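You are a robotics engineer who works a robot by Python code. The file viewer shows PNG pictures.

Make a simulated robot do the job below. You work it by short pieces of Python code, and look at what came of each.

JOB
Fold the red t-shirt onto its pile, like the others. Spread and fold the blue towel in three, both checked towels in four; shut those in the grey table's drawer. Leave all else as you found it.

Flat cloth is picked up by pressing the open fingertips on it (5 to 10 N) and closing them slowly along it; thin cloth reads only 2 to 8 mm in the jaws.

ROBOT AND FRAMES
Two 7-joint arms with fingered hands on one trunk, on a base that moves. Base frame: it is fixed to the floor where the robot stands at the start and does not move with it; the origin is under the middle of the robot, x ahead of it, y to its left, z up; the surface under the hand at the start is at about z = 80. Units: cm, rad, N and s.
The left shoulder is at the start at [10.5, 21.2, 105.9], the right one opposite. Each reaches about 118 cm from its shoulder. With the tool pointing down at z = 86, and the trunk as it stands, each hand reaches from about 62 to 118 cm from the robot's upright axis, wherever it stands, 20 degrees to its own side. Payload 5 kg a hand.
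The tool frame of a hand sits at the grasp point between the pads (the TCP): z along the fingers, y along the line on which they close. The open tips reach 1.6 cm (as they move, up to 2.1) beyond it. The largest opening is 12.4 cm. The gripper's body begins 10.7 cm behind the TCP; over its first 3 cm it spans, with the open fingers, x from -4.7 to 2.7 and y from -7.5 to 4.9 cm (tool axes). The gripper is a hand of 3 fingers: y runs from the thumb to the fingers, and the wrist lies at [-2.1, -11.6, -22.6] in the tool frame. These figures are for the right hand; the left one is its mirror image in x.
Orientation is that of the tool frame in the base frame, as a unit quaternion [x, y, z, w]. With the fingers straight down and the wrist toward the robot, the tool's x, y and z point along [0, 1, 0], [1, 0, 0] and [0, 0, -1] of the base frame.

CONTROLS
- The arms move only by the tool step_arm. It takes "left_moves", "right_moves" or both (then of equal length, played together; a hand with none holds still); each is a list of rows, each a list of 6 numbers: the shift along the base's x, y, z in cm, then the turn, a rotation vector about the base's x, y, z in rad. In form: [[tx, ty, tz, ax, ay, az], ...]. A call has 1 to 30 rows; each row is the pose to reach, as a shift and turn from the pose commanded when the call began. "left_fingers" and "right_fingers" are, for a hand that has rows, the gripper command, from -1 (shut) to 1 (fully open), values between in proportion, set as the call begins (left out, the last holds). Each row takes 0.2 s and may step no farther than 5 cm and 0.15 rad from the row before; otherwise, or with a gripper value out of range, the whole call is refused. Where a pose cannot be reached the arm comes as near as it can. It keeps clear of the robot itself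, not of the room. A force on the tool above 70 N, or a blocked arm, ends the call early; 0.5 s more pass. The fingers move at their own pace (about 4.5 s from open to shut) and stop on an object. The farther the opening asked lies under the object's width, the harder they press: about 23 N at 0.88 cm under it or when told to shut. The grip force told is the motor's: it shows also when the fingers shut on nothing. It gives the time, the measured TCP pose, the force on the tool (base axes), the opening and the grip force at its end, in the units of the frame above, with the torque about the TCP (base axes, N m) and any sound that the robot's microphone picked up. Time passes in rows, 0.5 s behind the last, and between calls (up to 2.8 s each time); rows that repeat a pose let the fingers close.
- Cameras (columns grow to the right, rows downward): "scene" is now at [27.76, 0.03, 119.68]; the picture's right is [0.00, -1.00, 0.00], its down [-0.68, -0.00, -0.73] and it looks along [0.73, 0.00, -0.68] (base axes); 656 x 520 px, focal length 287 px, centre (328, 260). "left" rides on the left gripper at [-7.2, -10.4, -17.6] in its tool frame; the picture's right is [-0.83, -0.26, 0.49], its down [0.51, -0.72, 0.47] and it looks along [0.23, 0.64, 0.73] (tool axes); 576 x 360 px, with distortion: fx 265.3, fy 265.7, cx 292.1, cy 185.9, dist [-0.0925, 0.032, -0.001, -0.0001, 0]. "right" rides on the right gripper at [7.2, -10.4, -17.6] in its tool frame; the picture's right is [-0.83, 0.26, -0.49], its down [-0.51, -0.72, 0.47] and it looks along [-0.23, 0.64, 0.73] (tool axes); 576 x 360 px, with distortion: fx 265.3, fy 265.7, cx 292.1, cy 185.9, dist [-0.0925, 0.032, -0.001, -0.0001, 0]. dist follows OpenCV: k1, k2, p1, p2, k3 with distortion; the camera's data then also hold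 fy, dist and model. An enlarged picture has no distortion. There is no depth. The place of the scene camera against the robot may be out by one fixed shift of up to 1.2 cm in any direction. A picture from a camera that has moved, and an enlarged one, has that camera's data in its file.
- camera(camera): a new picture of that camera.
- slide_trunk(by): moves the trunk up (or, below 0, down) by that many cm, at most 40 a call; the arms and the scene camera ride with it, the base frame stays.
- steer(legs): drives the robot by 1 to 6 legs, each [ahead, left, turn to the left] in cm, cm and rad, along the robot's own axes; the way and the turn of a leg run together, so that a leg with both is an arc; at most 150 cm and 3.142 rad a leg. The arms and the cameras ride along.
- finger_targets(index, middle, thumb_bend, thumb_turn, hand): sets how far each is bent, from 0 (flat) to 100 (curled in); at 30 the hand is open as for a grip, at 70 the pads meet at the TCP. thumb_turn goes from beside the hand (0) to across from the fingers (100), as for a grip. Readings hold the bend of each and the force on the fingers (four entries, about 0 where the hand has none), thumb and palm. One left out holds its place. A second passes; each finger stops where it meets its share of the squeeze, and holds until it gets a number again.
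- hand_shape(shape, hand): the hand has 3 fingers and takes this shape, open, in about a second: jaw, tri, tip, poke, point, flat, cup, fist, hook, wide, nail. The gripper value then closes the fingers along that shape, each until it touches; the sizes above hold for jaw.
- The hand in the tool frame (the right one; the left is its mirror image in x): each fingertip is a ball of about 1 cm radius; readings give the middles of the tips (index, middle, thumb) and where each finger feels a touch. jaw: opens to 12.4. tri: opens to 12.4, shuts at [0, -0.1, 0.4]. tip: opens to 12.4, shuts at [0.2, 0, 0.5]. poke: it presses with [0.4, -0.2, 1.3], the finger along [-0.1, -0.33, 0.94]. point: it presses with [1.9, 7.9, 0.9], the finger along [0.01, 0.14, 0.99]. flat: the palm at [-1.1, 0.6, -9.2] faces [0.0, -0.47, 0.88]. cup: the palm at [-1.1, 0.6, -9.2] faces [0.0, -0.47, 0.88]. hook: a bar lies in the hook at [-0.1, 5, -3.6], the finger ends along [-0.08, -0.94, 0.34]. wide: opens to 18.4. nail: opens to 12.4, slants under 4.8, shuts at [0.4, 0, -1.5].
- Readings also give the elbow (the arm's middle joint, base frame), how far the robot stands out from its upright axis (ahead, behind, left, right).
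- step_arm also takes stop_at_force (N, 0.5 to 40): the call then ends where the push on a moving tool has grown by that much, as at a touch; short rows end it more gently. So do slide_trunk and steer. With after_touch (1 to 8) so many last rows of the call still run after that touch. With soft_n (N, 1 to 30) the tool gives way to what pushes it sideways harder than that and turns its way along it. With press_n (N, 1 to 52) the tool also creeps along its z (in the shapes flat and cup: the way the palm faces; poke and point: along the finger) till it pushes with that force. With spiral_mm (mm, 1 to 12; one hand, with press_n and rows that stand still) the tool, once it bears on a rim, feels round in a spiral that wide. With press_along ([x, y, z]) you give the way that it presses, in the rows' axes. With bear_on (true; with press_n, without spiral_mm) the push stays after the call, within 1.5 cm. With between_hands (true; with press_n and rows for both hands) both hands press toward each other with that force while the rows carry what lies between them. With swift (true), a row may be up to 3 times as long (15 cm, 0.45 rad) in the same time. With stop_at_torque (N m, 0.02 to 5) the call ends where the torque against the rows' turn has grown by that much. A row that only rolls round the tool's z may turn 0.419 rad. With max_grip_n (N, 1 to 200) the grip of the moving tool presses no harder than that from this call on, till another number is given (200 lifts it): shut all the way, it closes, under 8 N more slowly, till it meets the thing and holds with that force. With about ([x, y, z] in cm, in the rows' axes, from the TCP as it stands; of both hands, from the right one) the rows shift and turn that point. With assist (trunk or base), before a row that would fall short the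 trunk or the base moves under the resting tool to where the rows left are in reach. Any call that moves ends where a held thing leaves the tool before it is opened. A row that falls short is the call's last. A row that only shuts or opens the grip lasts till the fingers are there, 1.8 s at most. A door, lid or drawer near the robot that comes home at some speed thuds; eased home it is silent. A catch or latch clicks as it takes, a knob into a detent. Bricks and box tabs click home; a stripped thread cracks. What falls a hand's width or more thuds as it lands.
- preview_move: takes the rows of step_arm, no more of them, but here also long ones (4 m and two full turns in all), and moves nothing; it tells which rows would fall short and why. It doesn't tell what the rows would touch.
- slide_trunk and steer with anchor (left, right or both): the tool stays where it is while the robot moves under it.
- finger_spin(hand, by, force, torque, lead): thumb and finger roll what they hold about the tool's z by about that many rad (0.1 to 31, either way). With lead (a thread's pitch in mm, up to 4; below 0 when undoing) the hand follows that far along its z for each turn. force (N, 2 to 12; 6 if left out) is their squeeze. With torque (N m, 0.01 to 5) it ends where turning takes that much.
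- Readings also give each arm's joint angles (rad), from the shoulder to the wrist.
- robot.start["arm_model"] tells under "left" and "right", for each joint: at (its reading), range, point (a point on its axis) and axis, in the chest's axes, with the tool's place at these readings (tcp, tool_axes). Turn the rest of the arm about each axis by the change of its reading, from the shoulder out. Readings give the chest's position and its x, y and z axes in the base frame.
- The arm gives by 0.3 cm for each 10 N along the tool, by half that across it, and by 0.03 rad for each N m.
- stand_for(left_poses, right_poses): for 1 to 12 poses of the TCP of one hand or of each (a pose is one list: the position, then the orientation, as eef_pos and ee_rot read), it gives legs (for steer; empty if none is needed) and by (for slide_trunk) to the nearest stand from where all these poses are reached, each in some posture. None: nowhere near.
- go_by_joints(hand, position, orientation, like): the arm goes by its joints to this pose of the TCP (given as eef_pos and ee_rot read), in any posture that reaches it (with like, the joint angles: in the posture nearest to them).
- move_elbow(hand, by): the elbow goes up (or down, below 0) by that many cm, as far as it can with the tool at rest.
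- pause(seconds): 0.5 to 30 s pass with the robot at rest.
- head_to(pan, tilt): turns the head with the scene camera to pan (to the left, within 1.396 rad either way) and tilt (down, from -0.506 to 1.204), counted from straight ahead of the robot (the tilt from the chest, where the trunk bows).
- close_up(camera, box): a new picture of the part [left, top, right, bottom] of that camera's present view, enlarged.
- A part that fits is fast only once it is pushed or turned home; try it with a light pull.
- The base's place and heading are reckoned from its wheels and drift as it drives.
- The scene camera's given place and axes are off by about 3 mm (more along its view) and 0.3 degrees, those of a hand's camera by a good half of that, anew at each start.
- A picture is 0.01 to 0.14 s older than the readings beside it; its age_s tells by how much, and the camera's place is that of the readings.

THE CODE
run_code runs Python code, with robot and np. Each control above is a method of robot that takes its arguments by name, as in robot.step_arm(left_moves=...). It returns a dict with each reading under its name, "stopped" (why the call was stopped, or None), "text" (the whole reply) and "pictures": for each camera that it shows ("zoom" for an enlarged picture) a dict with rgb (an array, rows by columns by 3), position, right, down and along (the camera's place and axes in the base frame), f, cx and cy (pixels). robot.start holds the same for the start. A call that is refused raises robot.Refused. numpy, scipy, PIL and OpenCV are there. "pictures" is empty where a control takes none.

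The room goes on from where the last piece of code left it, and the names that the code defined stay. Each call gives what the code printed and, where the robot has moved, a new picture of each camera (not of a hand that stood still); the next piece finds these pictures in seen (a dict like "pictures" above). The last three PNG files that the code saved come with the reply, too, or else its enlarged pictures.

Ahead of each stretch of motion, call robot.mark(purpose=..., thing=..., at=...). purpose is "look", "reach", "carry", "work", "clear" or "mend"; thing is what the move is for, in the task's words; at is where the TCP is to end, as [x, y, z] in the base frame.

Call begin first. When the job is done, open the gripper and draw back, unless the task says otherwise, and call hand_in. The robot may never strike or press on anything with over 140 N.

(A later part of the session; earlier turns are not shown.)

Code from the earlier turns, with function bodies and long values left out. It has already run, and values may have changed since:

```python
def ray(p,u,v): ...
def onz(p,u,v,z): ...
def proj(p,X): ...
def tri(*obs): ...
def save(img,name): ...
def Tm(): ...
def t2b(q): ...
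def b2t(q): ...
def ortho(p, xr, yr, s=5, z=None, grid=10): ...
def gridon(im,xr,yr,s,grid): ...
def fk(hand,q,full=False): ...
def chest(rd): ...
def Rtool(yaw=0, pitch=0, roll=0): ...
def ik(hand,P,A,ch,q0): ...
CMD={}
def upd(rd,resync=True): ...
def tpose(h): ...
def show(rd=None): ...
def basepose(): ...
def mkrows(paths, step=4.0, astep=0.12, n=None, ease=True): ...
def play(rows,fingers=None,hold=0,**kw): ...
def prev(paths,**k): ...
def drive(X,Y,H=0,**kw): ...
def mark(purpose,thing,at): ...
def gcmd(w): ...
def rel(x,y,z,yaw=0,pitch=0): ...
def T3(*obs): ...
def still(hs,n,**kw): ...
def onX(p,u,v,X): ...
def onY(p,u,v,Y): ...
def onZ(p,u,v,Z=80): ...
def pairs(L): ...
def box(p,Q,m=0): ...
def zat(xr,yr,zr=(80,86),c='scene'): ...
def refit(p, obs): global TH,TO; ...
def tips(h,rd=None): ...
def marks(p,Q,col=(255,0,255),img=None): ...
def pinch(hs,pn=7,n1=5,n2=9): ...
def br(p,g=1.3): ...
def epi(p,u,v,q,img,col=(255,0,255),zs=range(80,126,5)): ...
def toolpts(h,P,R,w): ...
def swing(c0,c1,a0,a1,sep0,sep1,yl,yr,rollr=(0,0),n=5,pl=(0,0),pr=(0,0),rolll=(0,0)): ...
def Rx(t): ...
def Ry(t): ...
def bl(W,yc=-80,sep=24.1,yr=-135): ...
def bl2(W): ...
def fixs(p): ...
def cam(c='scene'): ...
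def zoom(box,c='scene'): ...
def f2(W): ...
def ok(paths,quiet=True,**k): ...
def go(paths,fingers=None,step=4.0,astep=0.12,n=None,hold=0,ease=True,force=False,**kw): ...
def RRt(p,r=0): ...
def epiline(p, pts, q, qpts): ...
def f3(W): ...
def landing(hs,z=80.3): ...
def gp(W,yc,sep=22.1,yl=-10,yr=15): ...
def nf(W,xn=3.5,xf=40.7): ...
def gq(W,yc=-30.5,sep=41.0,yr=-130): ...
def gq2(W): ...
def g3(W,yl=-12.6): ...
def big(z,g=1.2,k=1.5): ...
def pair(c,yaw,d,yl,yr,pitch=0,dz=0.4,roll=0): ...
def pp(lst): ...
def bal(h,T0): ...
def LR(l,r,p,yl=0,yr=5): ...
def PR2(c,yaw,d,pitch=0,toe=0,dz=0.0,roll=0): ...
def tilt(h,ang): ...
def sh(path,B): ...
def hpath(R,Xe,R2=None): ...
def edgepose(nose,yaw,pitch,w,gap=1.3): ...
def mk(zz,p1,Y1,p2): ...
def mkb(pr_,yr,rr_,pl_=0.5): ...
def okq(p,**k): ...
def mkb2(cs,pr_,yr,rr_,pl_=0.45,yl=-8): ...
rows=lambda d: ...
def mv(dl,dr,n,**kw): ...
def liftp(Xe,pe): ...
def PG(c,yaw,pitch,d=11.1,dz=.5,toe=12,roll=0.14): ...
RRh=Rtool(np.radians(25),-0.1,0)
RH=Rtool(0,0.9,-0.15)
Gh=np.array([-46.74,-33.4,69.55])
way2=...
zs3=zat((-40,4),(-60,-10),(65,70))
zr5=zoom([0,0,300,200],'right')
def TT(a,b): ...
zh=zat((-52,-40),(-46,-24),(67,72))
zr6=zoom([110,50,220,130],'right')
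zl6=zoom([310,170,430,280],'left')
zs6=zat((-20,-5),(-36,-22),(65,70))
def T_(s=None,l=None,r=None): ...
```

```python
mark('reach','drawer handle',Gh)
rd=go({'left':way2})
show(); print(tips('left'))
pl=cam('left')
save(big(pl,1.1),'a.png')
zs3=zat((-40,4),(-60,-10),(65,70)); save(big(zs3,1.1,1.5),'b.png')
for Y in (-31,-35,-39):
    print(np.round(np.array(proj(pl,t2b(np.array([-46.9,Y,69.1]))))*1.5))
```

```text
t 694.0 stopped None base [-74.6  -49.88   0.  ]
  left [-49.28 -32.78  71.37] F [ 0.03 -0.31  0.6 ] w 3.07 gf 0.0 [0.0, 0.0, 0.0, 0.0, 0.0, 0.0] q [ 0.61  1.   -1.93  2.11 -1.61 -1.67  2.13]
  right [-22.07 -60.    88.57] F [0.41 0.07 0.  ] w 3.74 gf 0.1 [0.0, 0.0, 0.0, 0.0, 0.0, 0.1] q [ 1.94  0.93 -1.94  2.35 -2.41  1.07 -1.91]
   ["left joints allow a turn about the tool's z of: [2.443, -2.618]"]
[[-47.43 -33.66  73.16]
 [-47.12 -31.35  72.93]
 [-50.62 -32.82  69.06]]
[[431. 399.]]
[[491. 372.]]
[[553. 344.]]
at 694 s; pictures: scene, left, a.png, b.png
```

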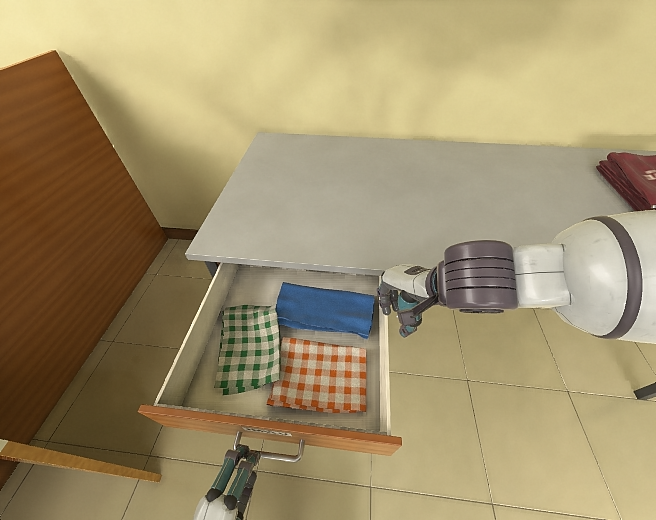

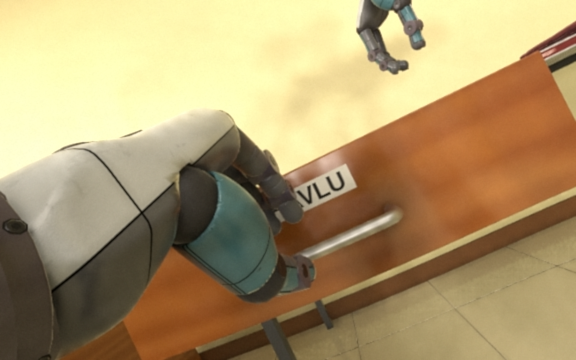

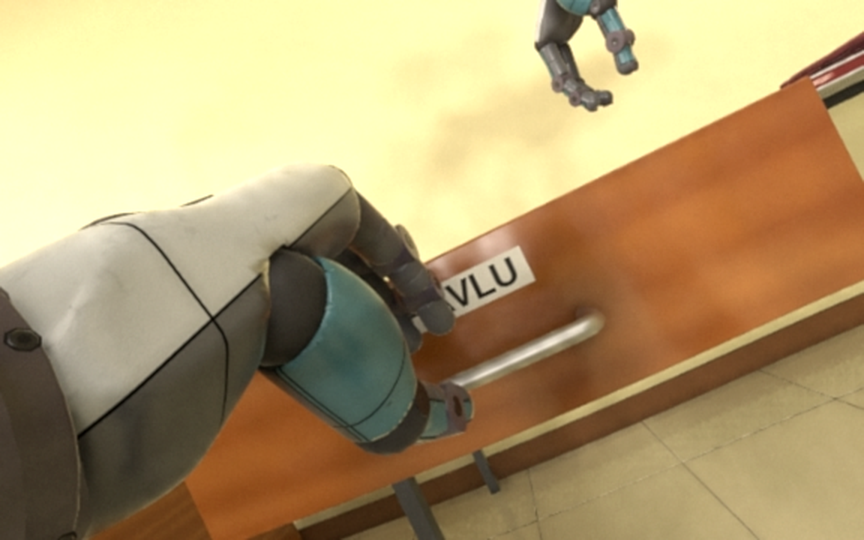

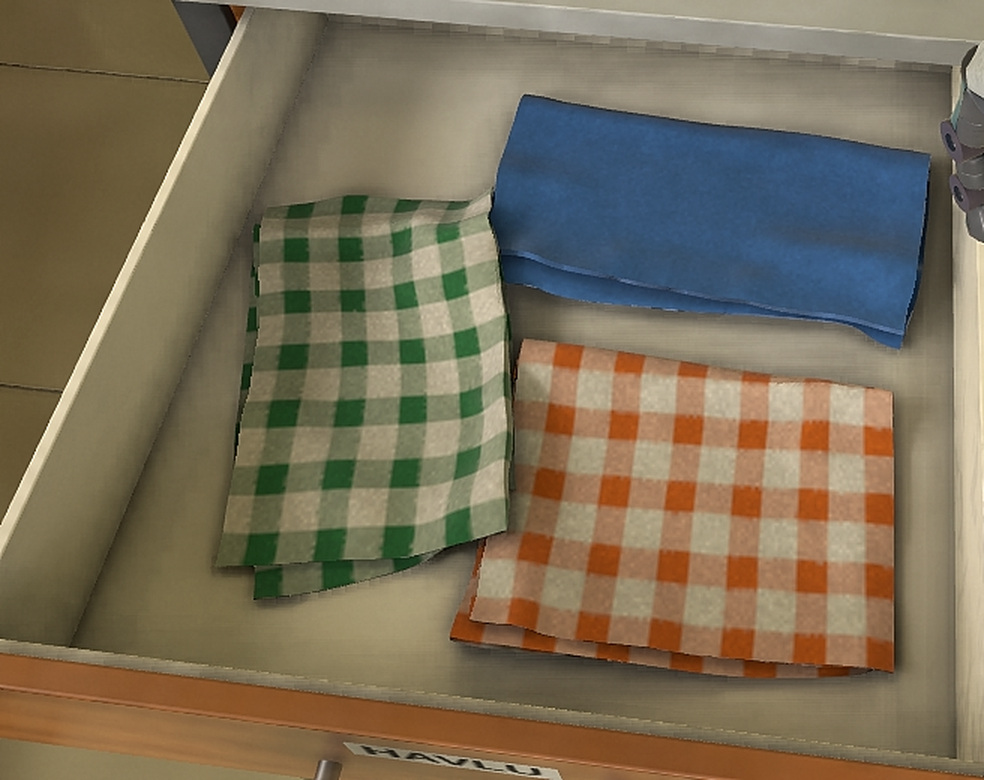

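```python
Gh=np.array([-46.74,-34.1,69.5])
mark('reach','drawer handle',Gh)
rd=go({'left':[(Gh,RH)]},n=4)
show()
rd=still(['left'],6,fingers=-1)
show(); print(tips('left'))
save(big(cam('left'),1.1),'a.png')
```

```text
t 695.3 stopped None base [-74.58 -49.89   0.  ]
  left [-46.75 -34.    69.05] F [ 0.12 -0.28  0.5 ] w 3.07 gf 0.1 [0.0, 0.0, 0.1, 0.1, 0.0, 0.0] q [ 0.65  0.95 -1.92  2.05 -1.56 -1.64  2.15]
  right [-22.06 -60.01  88.58] F [0.31 0.03 0.  ] w 3.74 gf 0.0 [0.0, 0.0, 0.1, 0.1, 0.1, 0.0] q [ 1.94  0.93 -1.94  2.35 -2.41  1.07 -1.91]
   ["left joints allow a turn about the tool's z of: [4.189, -3.142]"]
t 697.9 stopped None base [-74.58 -49.89   0.  ]
  left [-46.65 -33.99  68.99] F [2.47 0.09 0.5 ] w 0.55 gf 23.2 [15.1, 6.8, 0.0, 0.0, 21.9, 0.0] q [ 0.65  0.95 -1.91  2.05 -1.56 -1.64  2.15]
  right [-22.06 -59.99  88.55] F [ 0.22 -0.01  0.  ] w 3.74 gf 0.0 [0.0, 0.1, 0.0, 0.1, 0.0, 0.0] q [ 1.94  0.93 -1.94  2.35 -2.41  1.07 -1.91]
   ["left joints allow a turn about the tool's z of: [4.189, -3.142]"]
[[-45.55 -35.    69.75]
 [-45.31 -32.57  69.47]
 [-47.18 -34.02  67.82]]
at 698 s; pictures: scene, left, a.png
```

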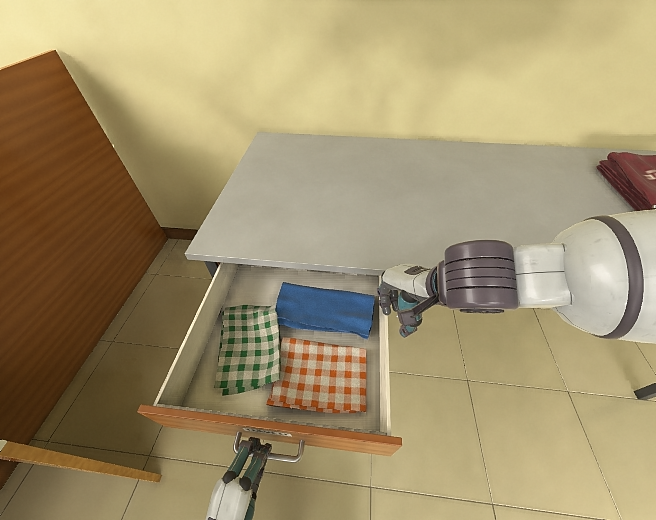

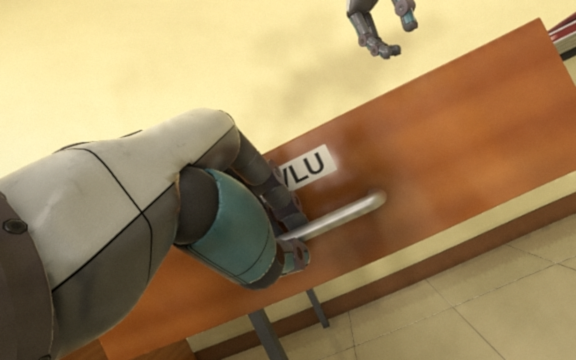

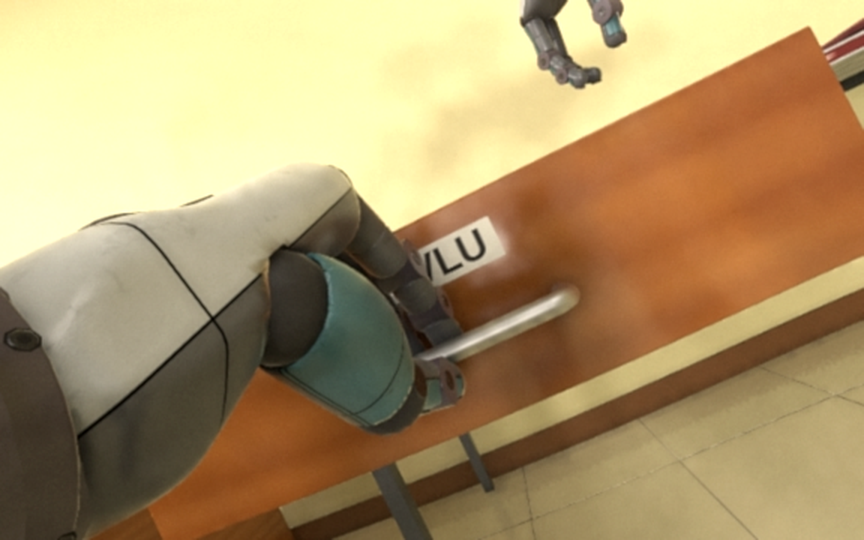

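```python
mark('work',"grey table's drawer",[-5.85,-34.5,69.05])
pth={'left':[(Gh+np.array([38.0,-0.5,0]),RH)]}
print(okq(pth))
rd=go(pth,n=24,soft_n=6)
show(); print(rd['text'][-600:])
```

```text
True
t 703.1 stopped None base [-74.58 -49.89   0.  ]
  left [ -8.88 -34.54  69.05] F [-2.11  2.35 -5.4 ] w 0.5 gf 22.8 [13.3, 5.6, 0.0, 0.0, 24.7, 0.0] q [ 0.96  0.84 -1.52  1.77 -1.14 -1.09  2.22]
  right [-22.04 -59.95  88.54] F [ 0.13 -0.05 -0.1 ] w 3.74 gf 0.0 [0.0, 0.0, 0.0, 0.0, 0.0, 0.0] q [ 1.94  0.93 -1.94  2.35 -2.41  1.07 -1.91]
   ["left joints allow a turn about the tool's z of: [2.269, -3.491]"]
8.0, 100.0]
right_finger forces: [0.0, 0.0, 0.0, 0.0, 0.0, 0.0]
right_fingertips: [[0.8, 2.79, 0.53], [-1.63, 2.94, 0.45], [0.05, -3.0, 0.39]]
right_joint angles: [1.941, 0.932, -1.937, 2.351, -2.407, 1.073, -1.906]
right_elbow: [21.29, -45.6, 124.82]
left joints allow a turn about the tool's z of: [2.269, -3.491]
trunk travel left (down, up): [-46.7, 9.6]
robot x, y, heading: [9.94, 22.22, -0.409]
stands out: [69.0, 26.0, 62.0, 66.0]
chest position: [14.0, 20.29, 128.35]
chest axes: [[0.8386, -0.3635, -0.4056], [0.3976, 0.9176, -0.0003], [0.3723, -0.161, 0.914]]
head pan, tilt: [0.099, 0.848]
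at 703 s; pictures: scene, left
```

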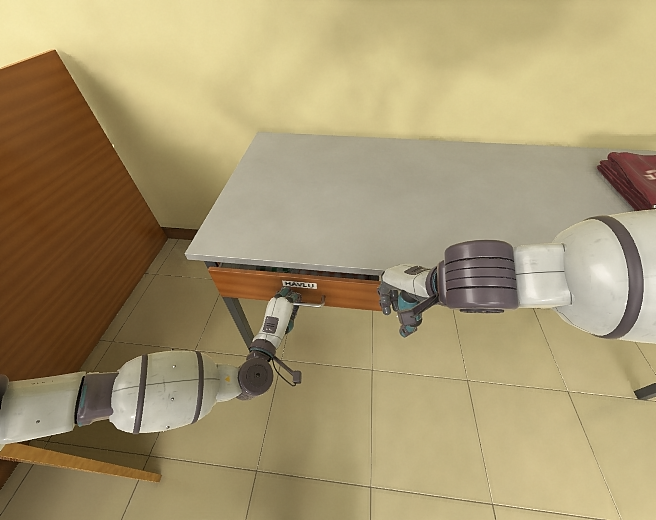

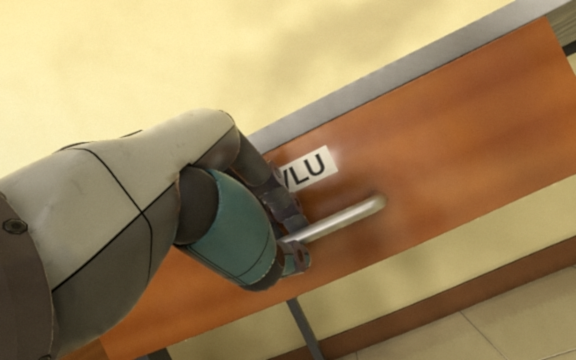

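```python
mark('work',"grey table's drawer",[-5.85,-34.5,69.05])
rd=mv(np.array([3.8,0,0]),None,12,stop_at_force=7)
show(); print(rd['text'][:400])
zc=zat((-8,0),(-62,-8),(64,80)); save(big(zc,1.1,1.5),'a.png')
save(big(cam('left'),1.1),'b.png'); save(big(cam('right'),1.4),'c.png')
```

```text
t 705.7 stopped None base [-74.6  -49.88   0.  ]
  left [ -5.42 -34.59  69.06] F [-8.13  2.13 -5.  ] w 0.5 gf 23.0 [11.9, 4.3, 0.0, 0.1, 25.4, 0.1] q [ 0.99  0.81 -1.51  1.71 -1.12 -1.04  2.24]
  right [-22.1  -59.96  88.57] F [ 0.3 -0.2 -0.2] w 3.74 gf 0.1 [0.0, 0.1, 0.0, 0.0, 0.0, 0.0] q [ 1.94  0.93 -1.94  2.35 -2.41  1.07 -1.91]
   ["left joints allow a turn about the tool's z of: [5.061, -3.491]", 'heard: thud']
time_s: 705.7
left_eef_pos: [79.46, 8.65, 69.06]
left_ee_rot: [0.772, 0.467, 0.176, 0.394]
left_ft_force: [-6.6, 5.2, -5.0]
left_torque: [0.0, 0.1, 0.08]
left_grip_width: 0.5
left_finger_force: 23.0
left_shape: jaw
left_bend: [70.0, 70.0, 67.0, 100.0]
left_finger forces: [11.9, 4.3, 0.0, 0.1, 25.4, 0.1]
left_fingertips: [[-0.89, 0.83, 0.56], [1.53, 1.01, 0.41], [0.04, -1.56, 0.38]]
left_touch: [[-
at 706 s; pictures: scene, left, a.png, b.png, c.png
```

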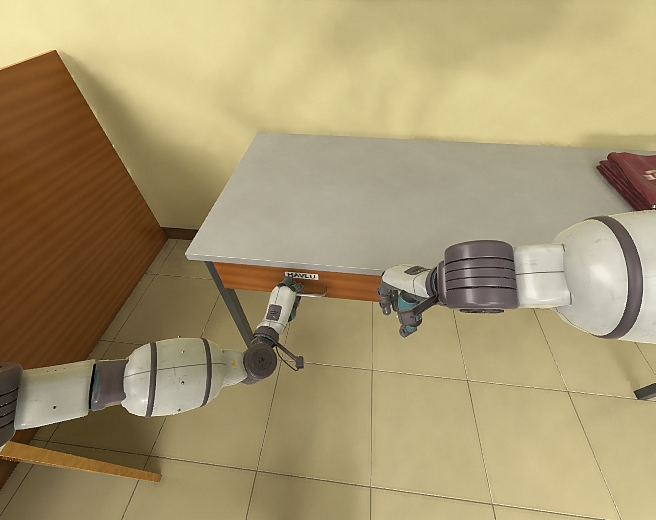

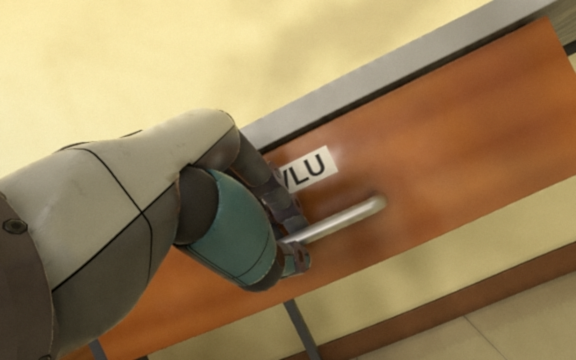

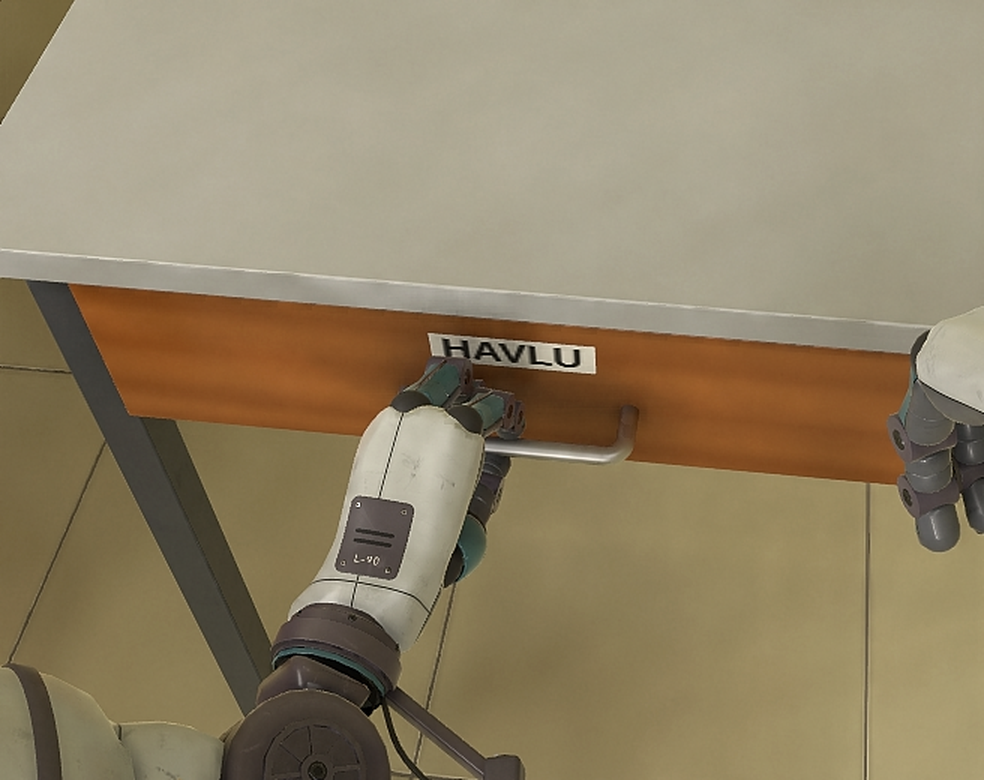

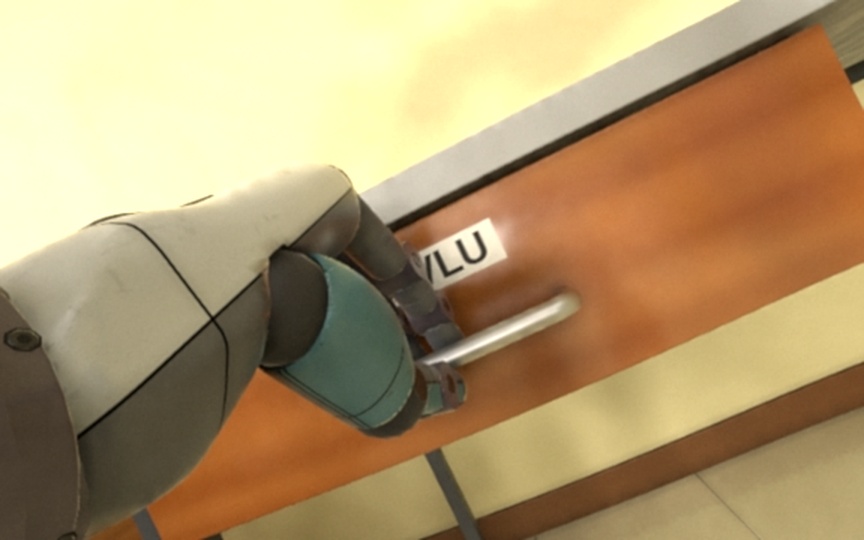

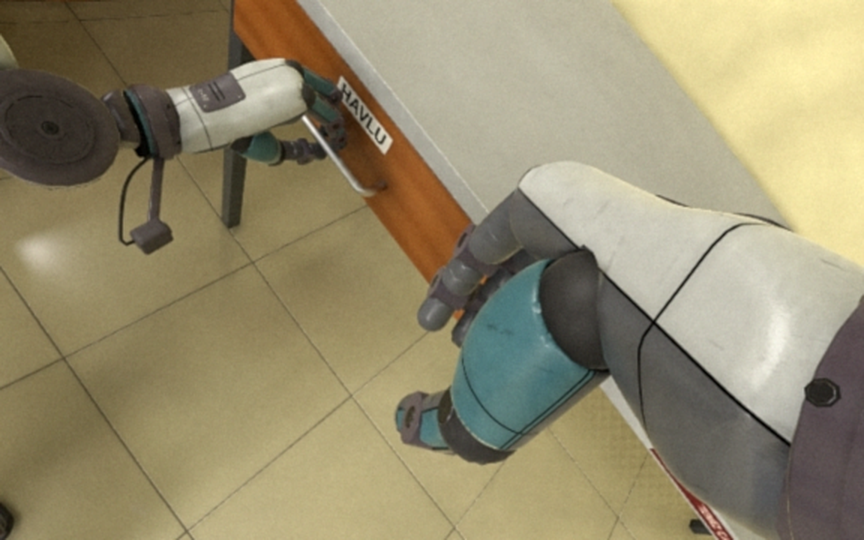

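```python
cur=tpose('left'); print(cur, b2t(CMD['left'][0]))
mark('clear',"grey table's drawer",[-24,-30,86])
rd=still(['left'],5,fingers=gcmd(3.2))
show()
c0_=b2t(CMD['left'][0])
rd=go({'left':[(c0_-4.5*RH[:,2],RH)]},n=4)
show()
pth={'left':[(c0_+np.array([-12,1,9]),RH),(np.array([-24,-28,86]),Rtool(0,0.75,-0.12))],
     'right':[(np.array([-22,-62,89.5]),RRh),(np.array([-22.5,-66,90]),Rtool(np.radians(22),-0.1,0))]}
print(okq(pth))
rd=go(pth,fingers={'left':1,'right':1},n=14)
show()
zc=zat((-8,0),(-62,-8),(64,80)); save(big(zc,1.1,1.5),'a.png')
```

```text
[ -5.42 -34.59  69.06] [ -5.42 -34.59  69.06]
t 708.8 stopped None base [-74.59 -49.89   0.  ]
  left [ -5.6  -34.59  68.98] F [-3.72 -0.97 -1.  ] w 3.34 gf 0.1 [0.0, 3.8, 0.1, 0.1, 0.0, 0.0] q [ 0.99  0.81 -1.5   1.71 -1.12 -1.04  2.24]
  right [-22.11 -60.02  88.57] F [ 0.3 -0.2 -0.1] w 3.74 gf 0.1 [0.1, 0.0, 0.0, 0.0, 0.0, 0.0] q [ 1.94  0.93 -1.94  2.35 -2.41  1.07 -1.91]
   ["left joints allow a turn about the tool's z of: [5.061, -3.491]"]
t 710.0 stopped None base [-74.58 -49.89   0.  ]
  left [ -8.58 -33.88  72.25] F [ 0.47 -0.34  0.4 ] w 3.46 gf 0.2 [0.1, 0.0, 0.0, 0.0, 0.0, 0.1] q [ 0.96  0.87 -1.49  1.83 -1.12 -1.08  2.18]
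  right [-22.09 -60.01  88.55] F [ 0.35 -0.06 -0.1 ] w 3.74 gf 0.1 [0.1, 0.0, 0.0, 0.0, 0.0, 0.0] q [ 1.94  0.93 -1.94  2.35 -2.41  1.07 -1.91]
   ["left joints allow a turn about the tool's z of: [2.094, -3.491]"]
True
t 713.2 stopped None base [-74.58 -49.89   0.  ]
  left [-23.47 -28.03  86.55] F [ 0.3 -0.2  0.4] w 12.24 gf 0.1 [0.0, 0.0, 0.0, 0.0, 0.0, 0.0] q [ 0.93  1.26 -1.5   2.41 -0.9  -1.18  1.96]
  right [-22.42 -65.94  89.97] F [0.42 0.29 0.  ] w 11.66 gf 0.2 [0.1, 0.1, 0.0, 0.0, 0.0, 0.0] q [ 1.96  1.09 -1.94  2.39 -2.39  1.03 -1.98]
   ["left joints allow a turn about the tool's z of: [1.222, -2.618]", "right joints allow a turn about the tool's z of: [5.411, -0.698]"]
at 714 s; pictures: scene, right, left, a.png
```

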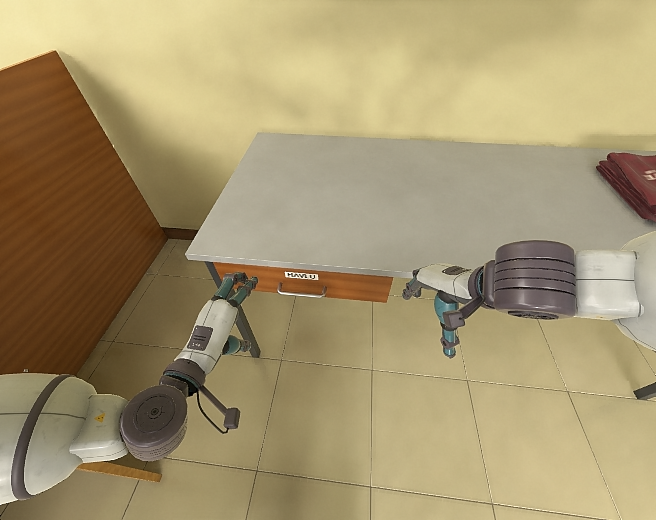

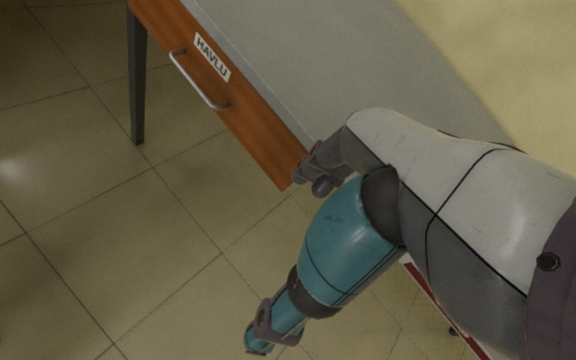

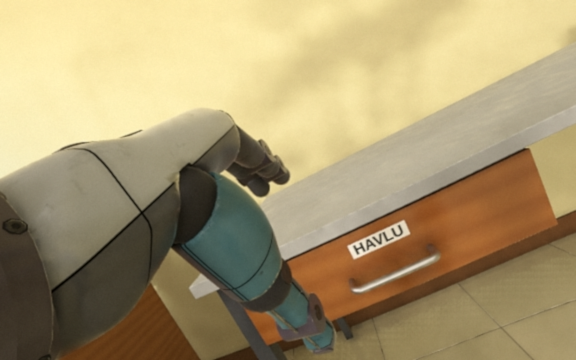

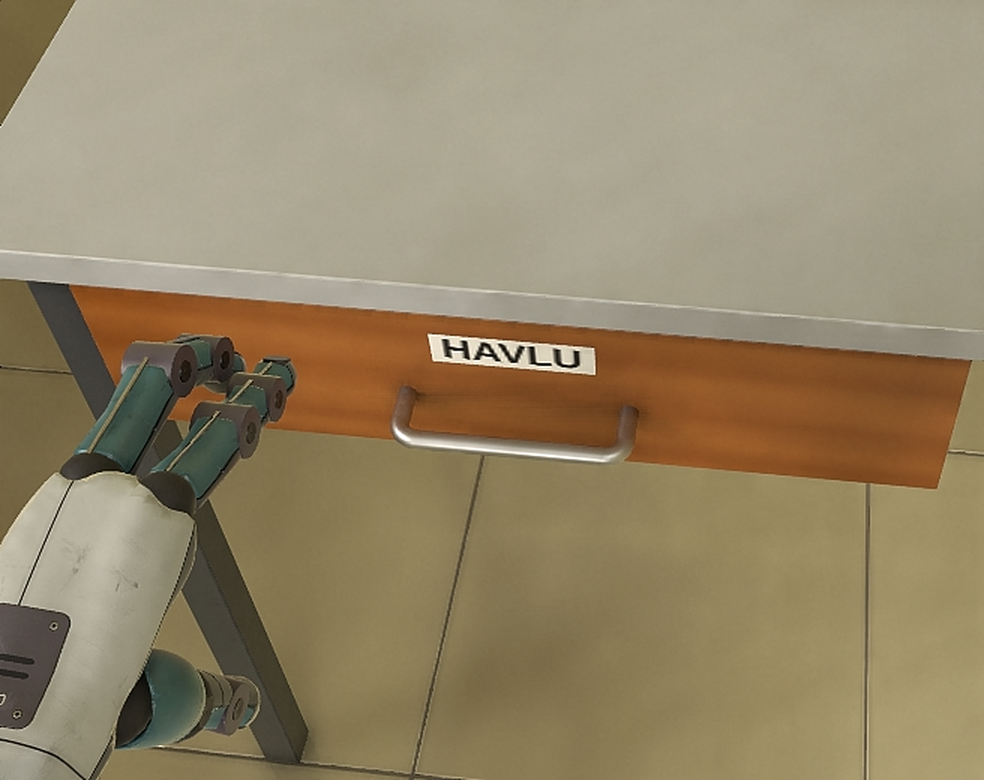

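```python
print('bar',onZ(zc,515/1.5,446/1.5,69.1))
zp=zoom([560,130,656,230],'scene'); save(big(zp,1.2,1.5),'a.png')
save(big(robot.start['pictures']['scene'],1.0,1.5),'b.png')
```

```text
bar [ -5.74 -35.87  69.1 ]
at 716 s; pictures: a.png, b.png
```

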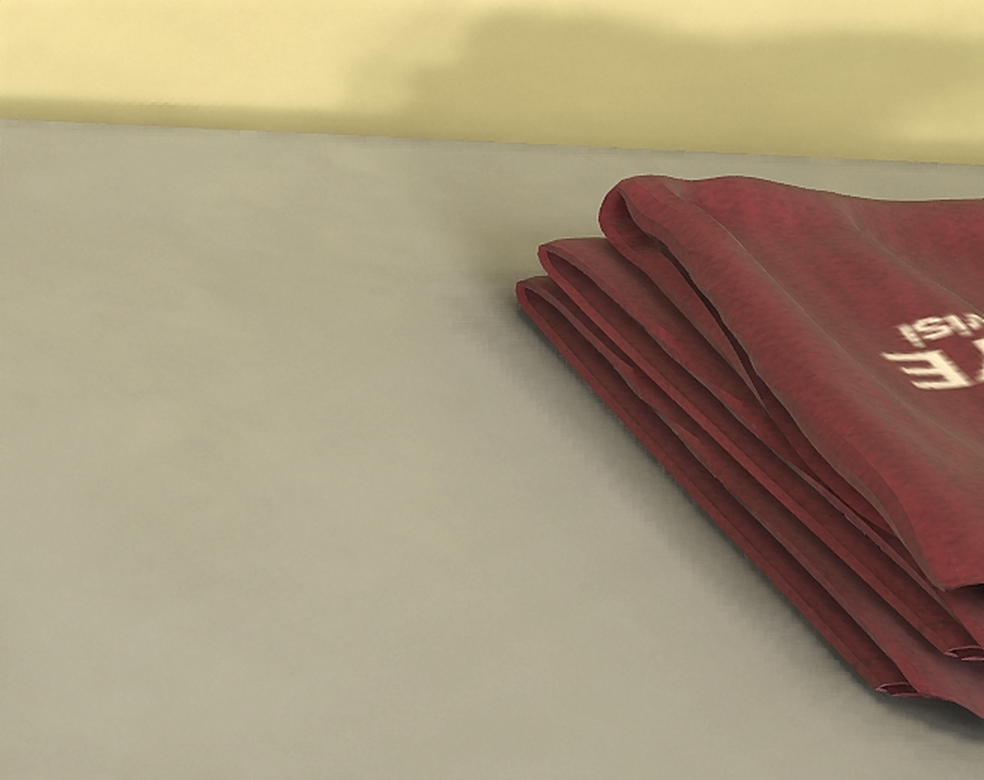

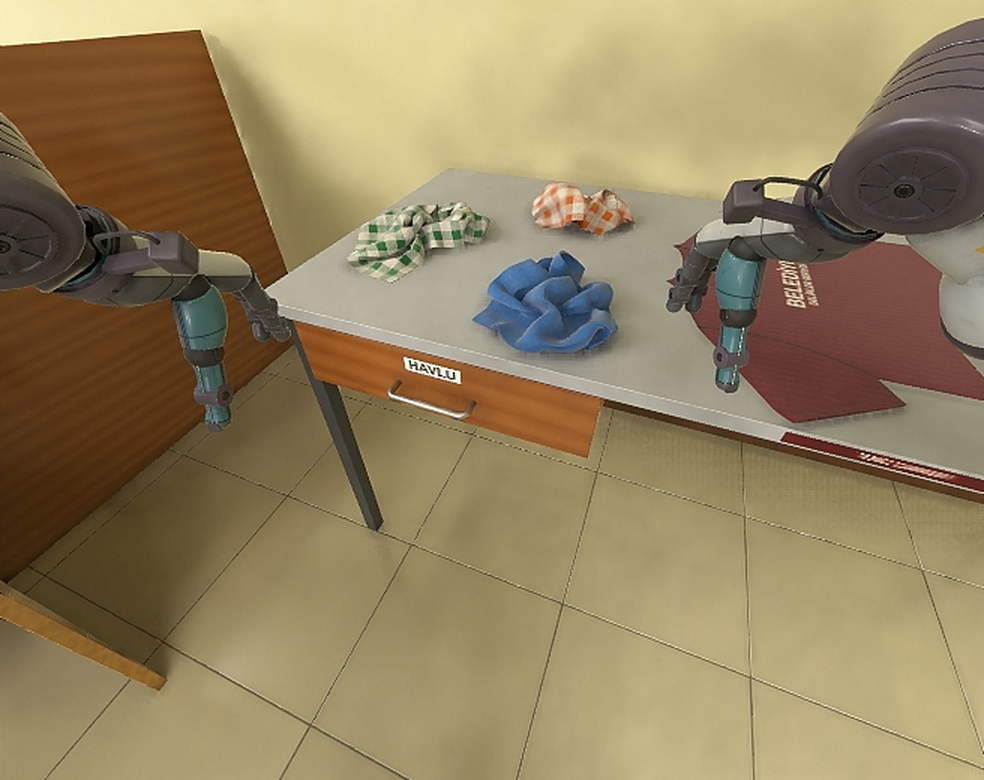

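Request:
hand_in()

```text
Handed in.
```

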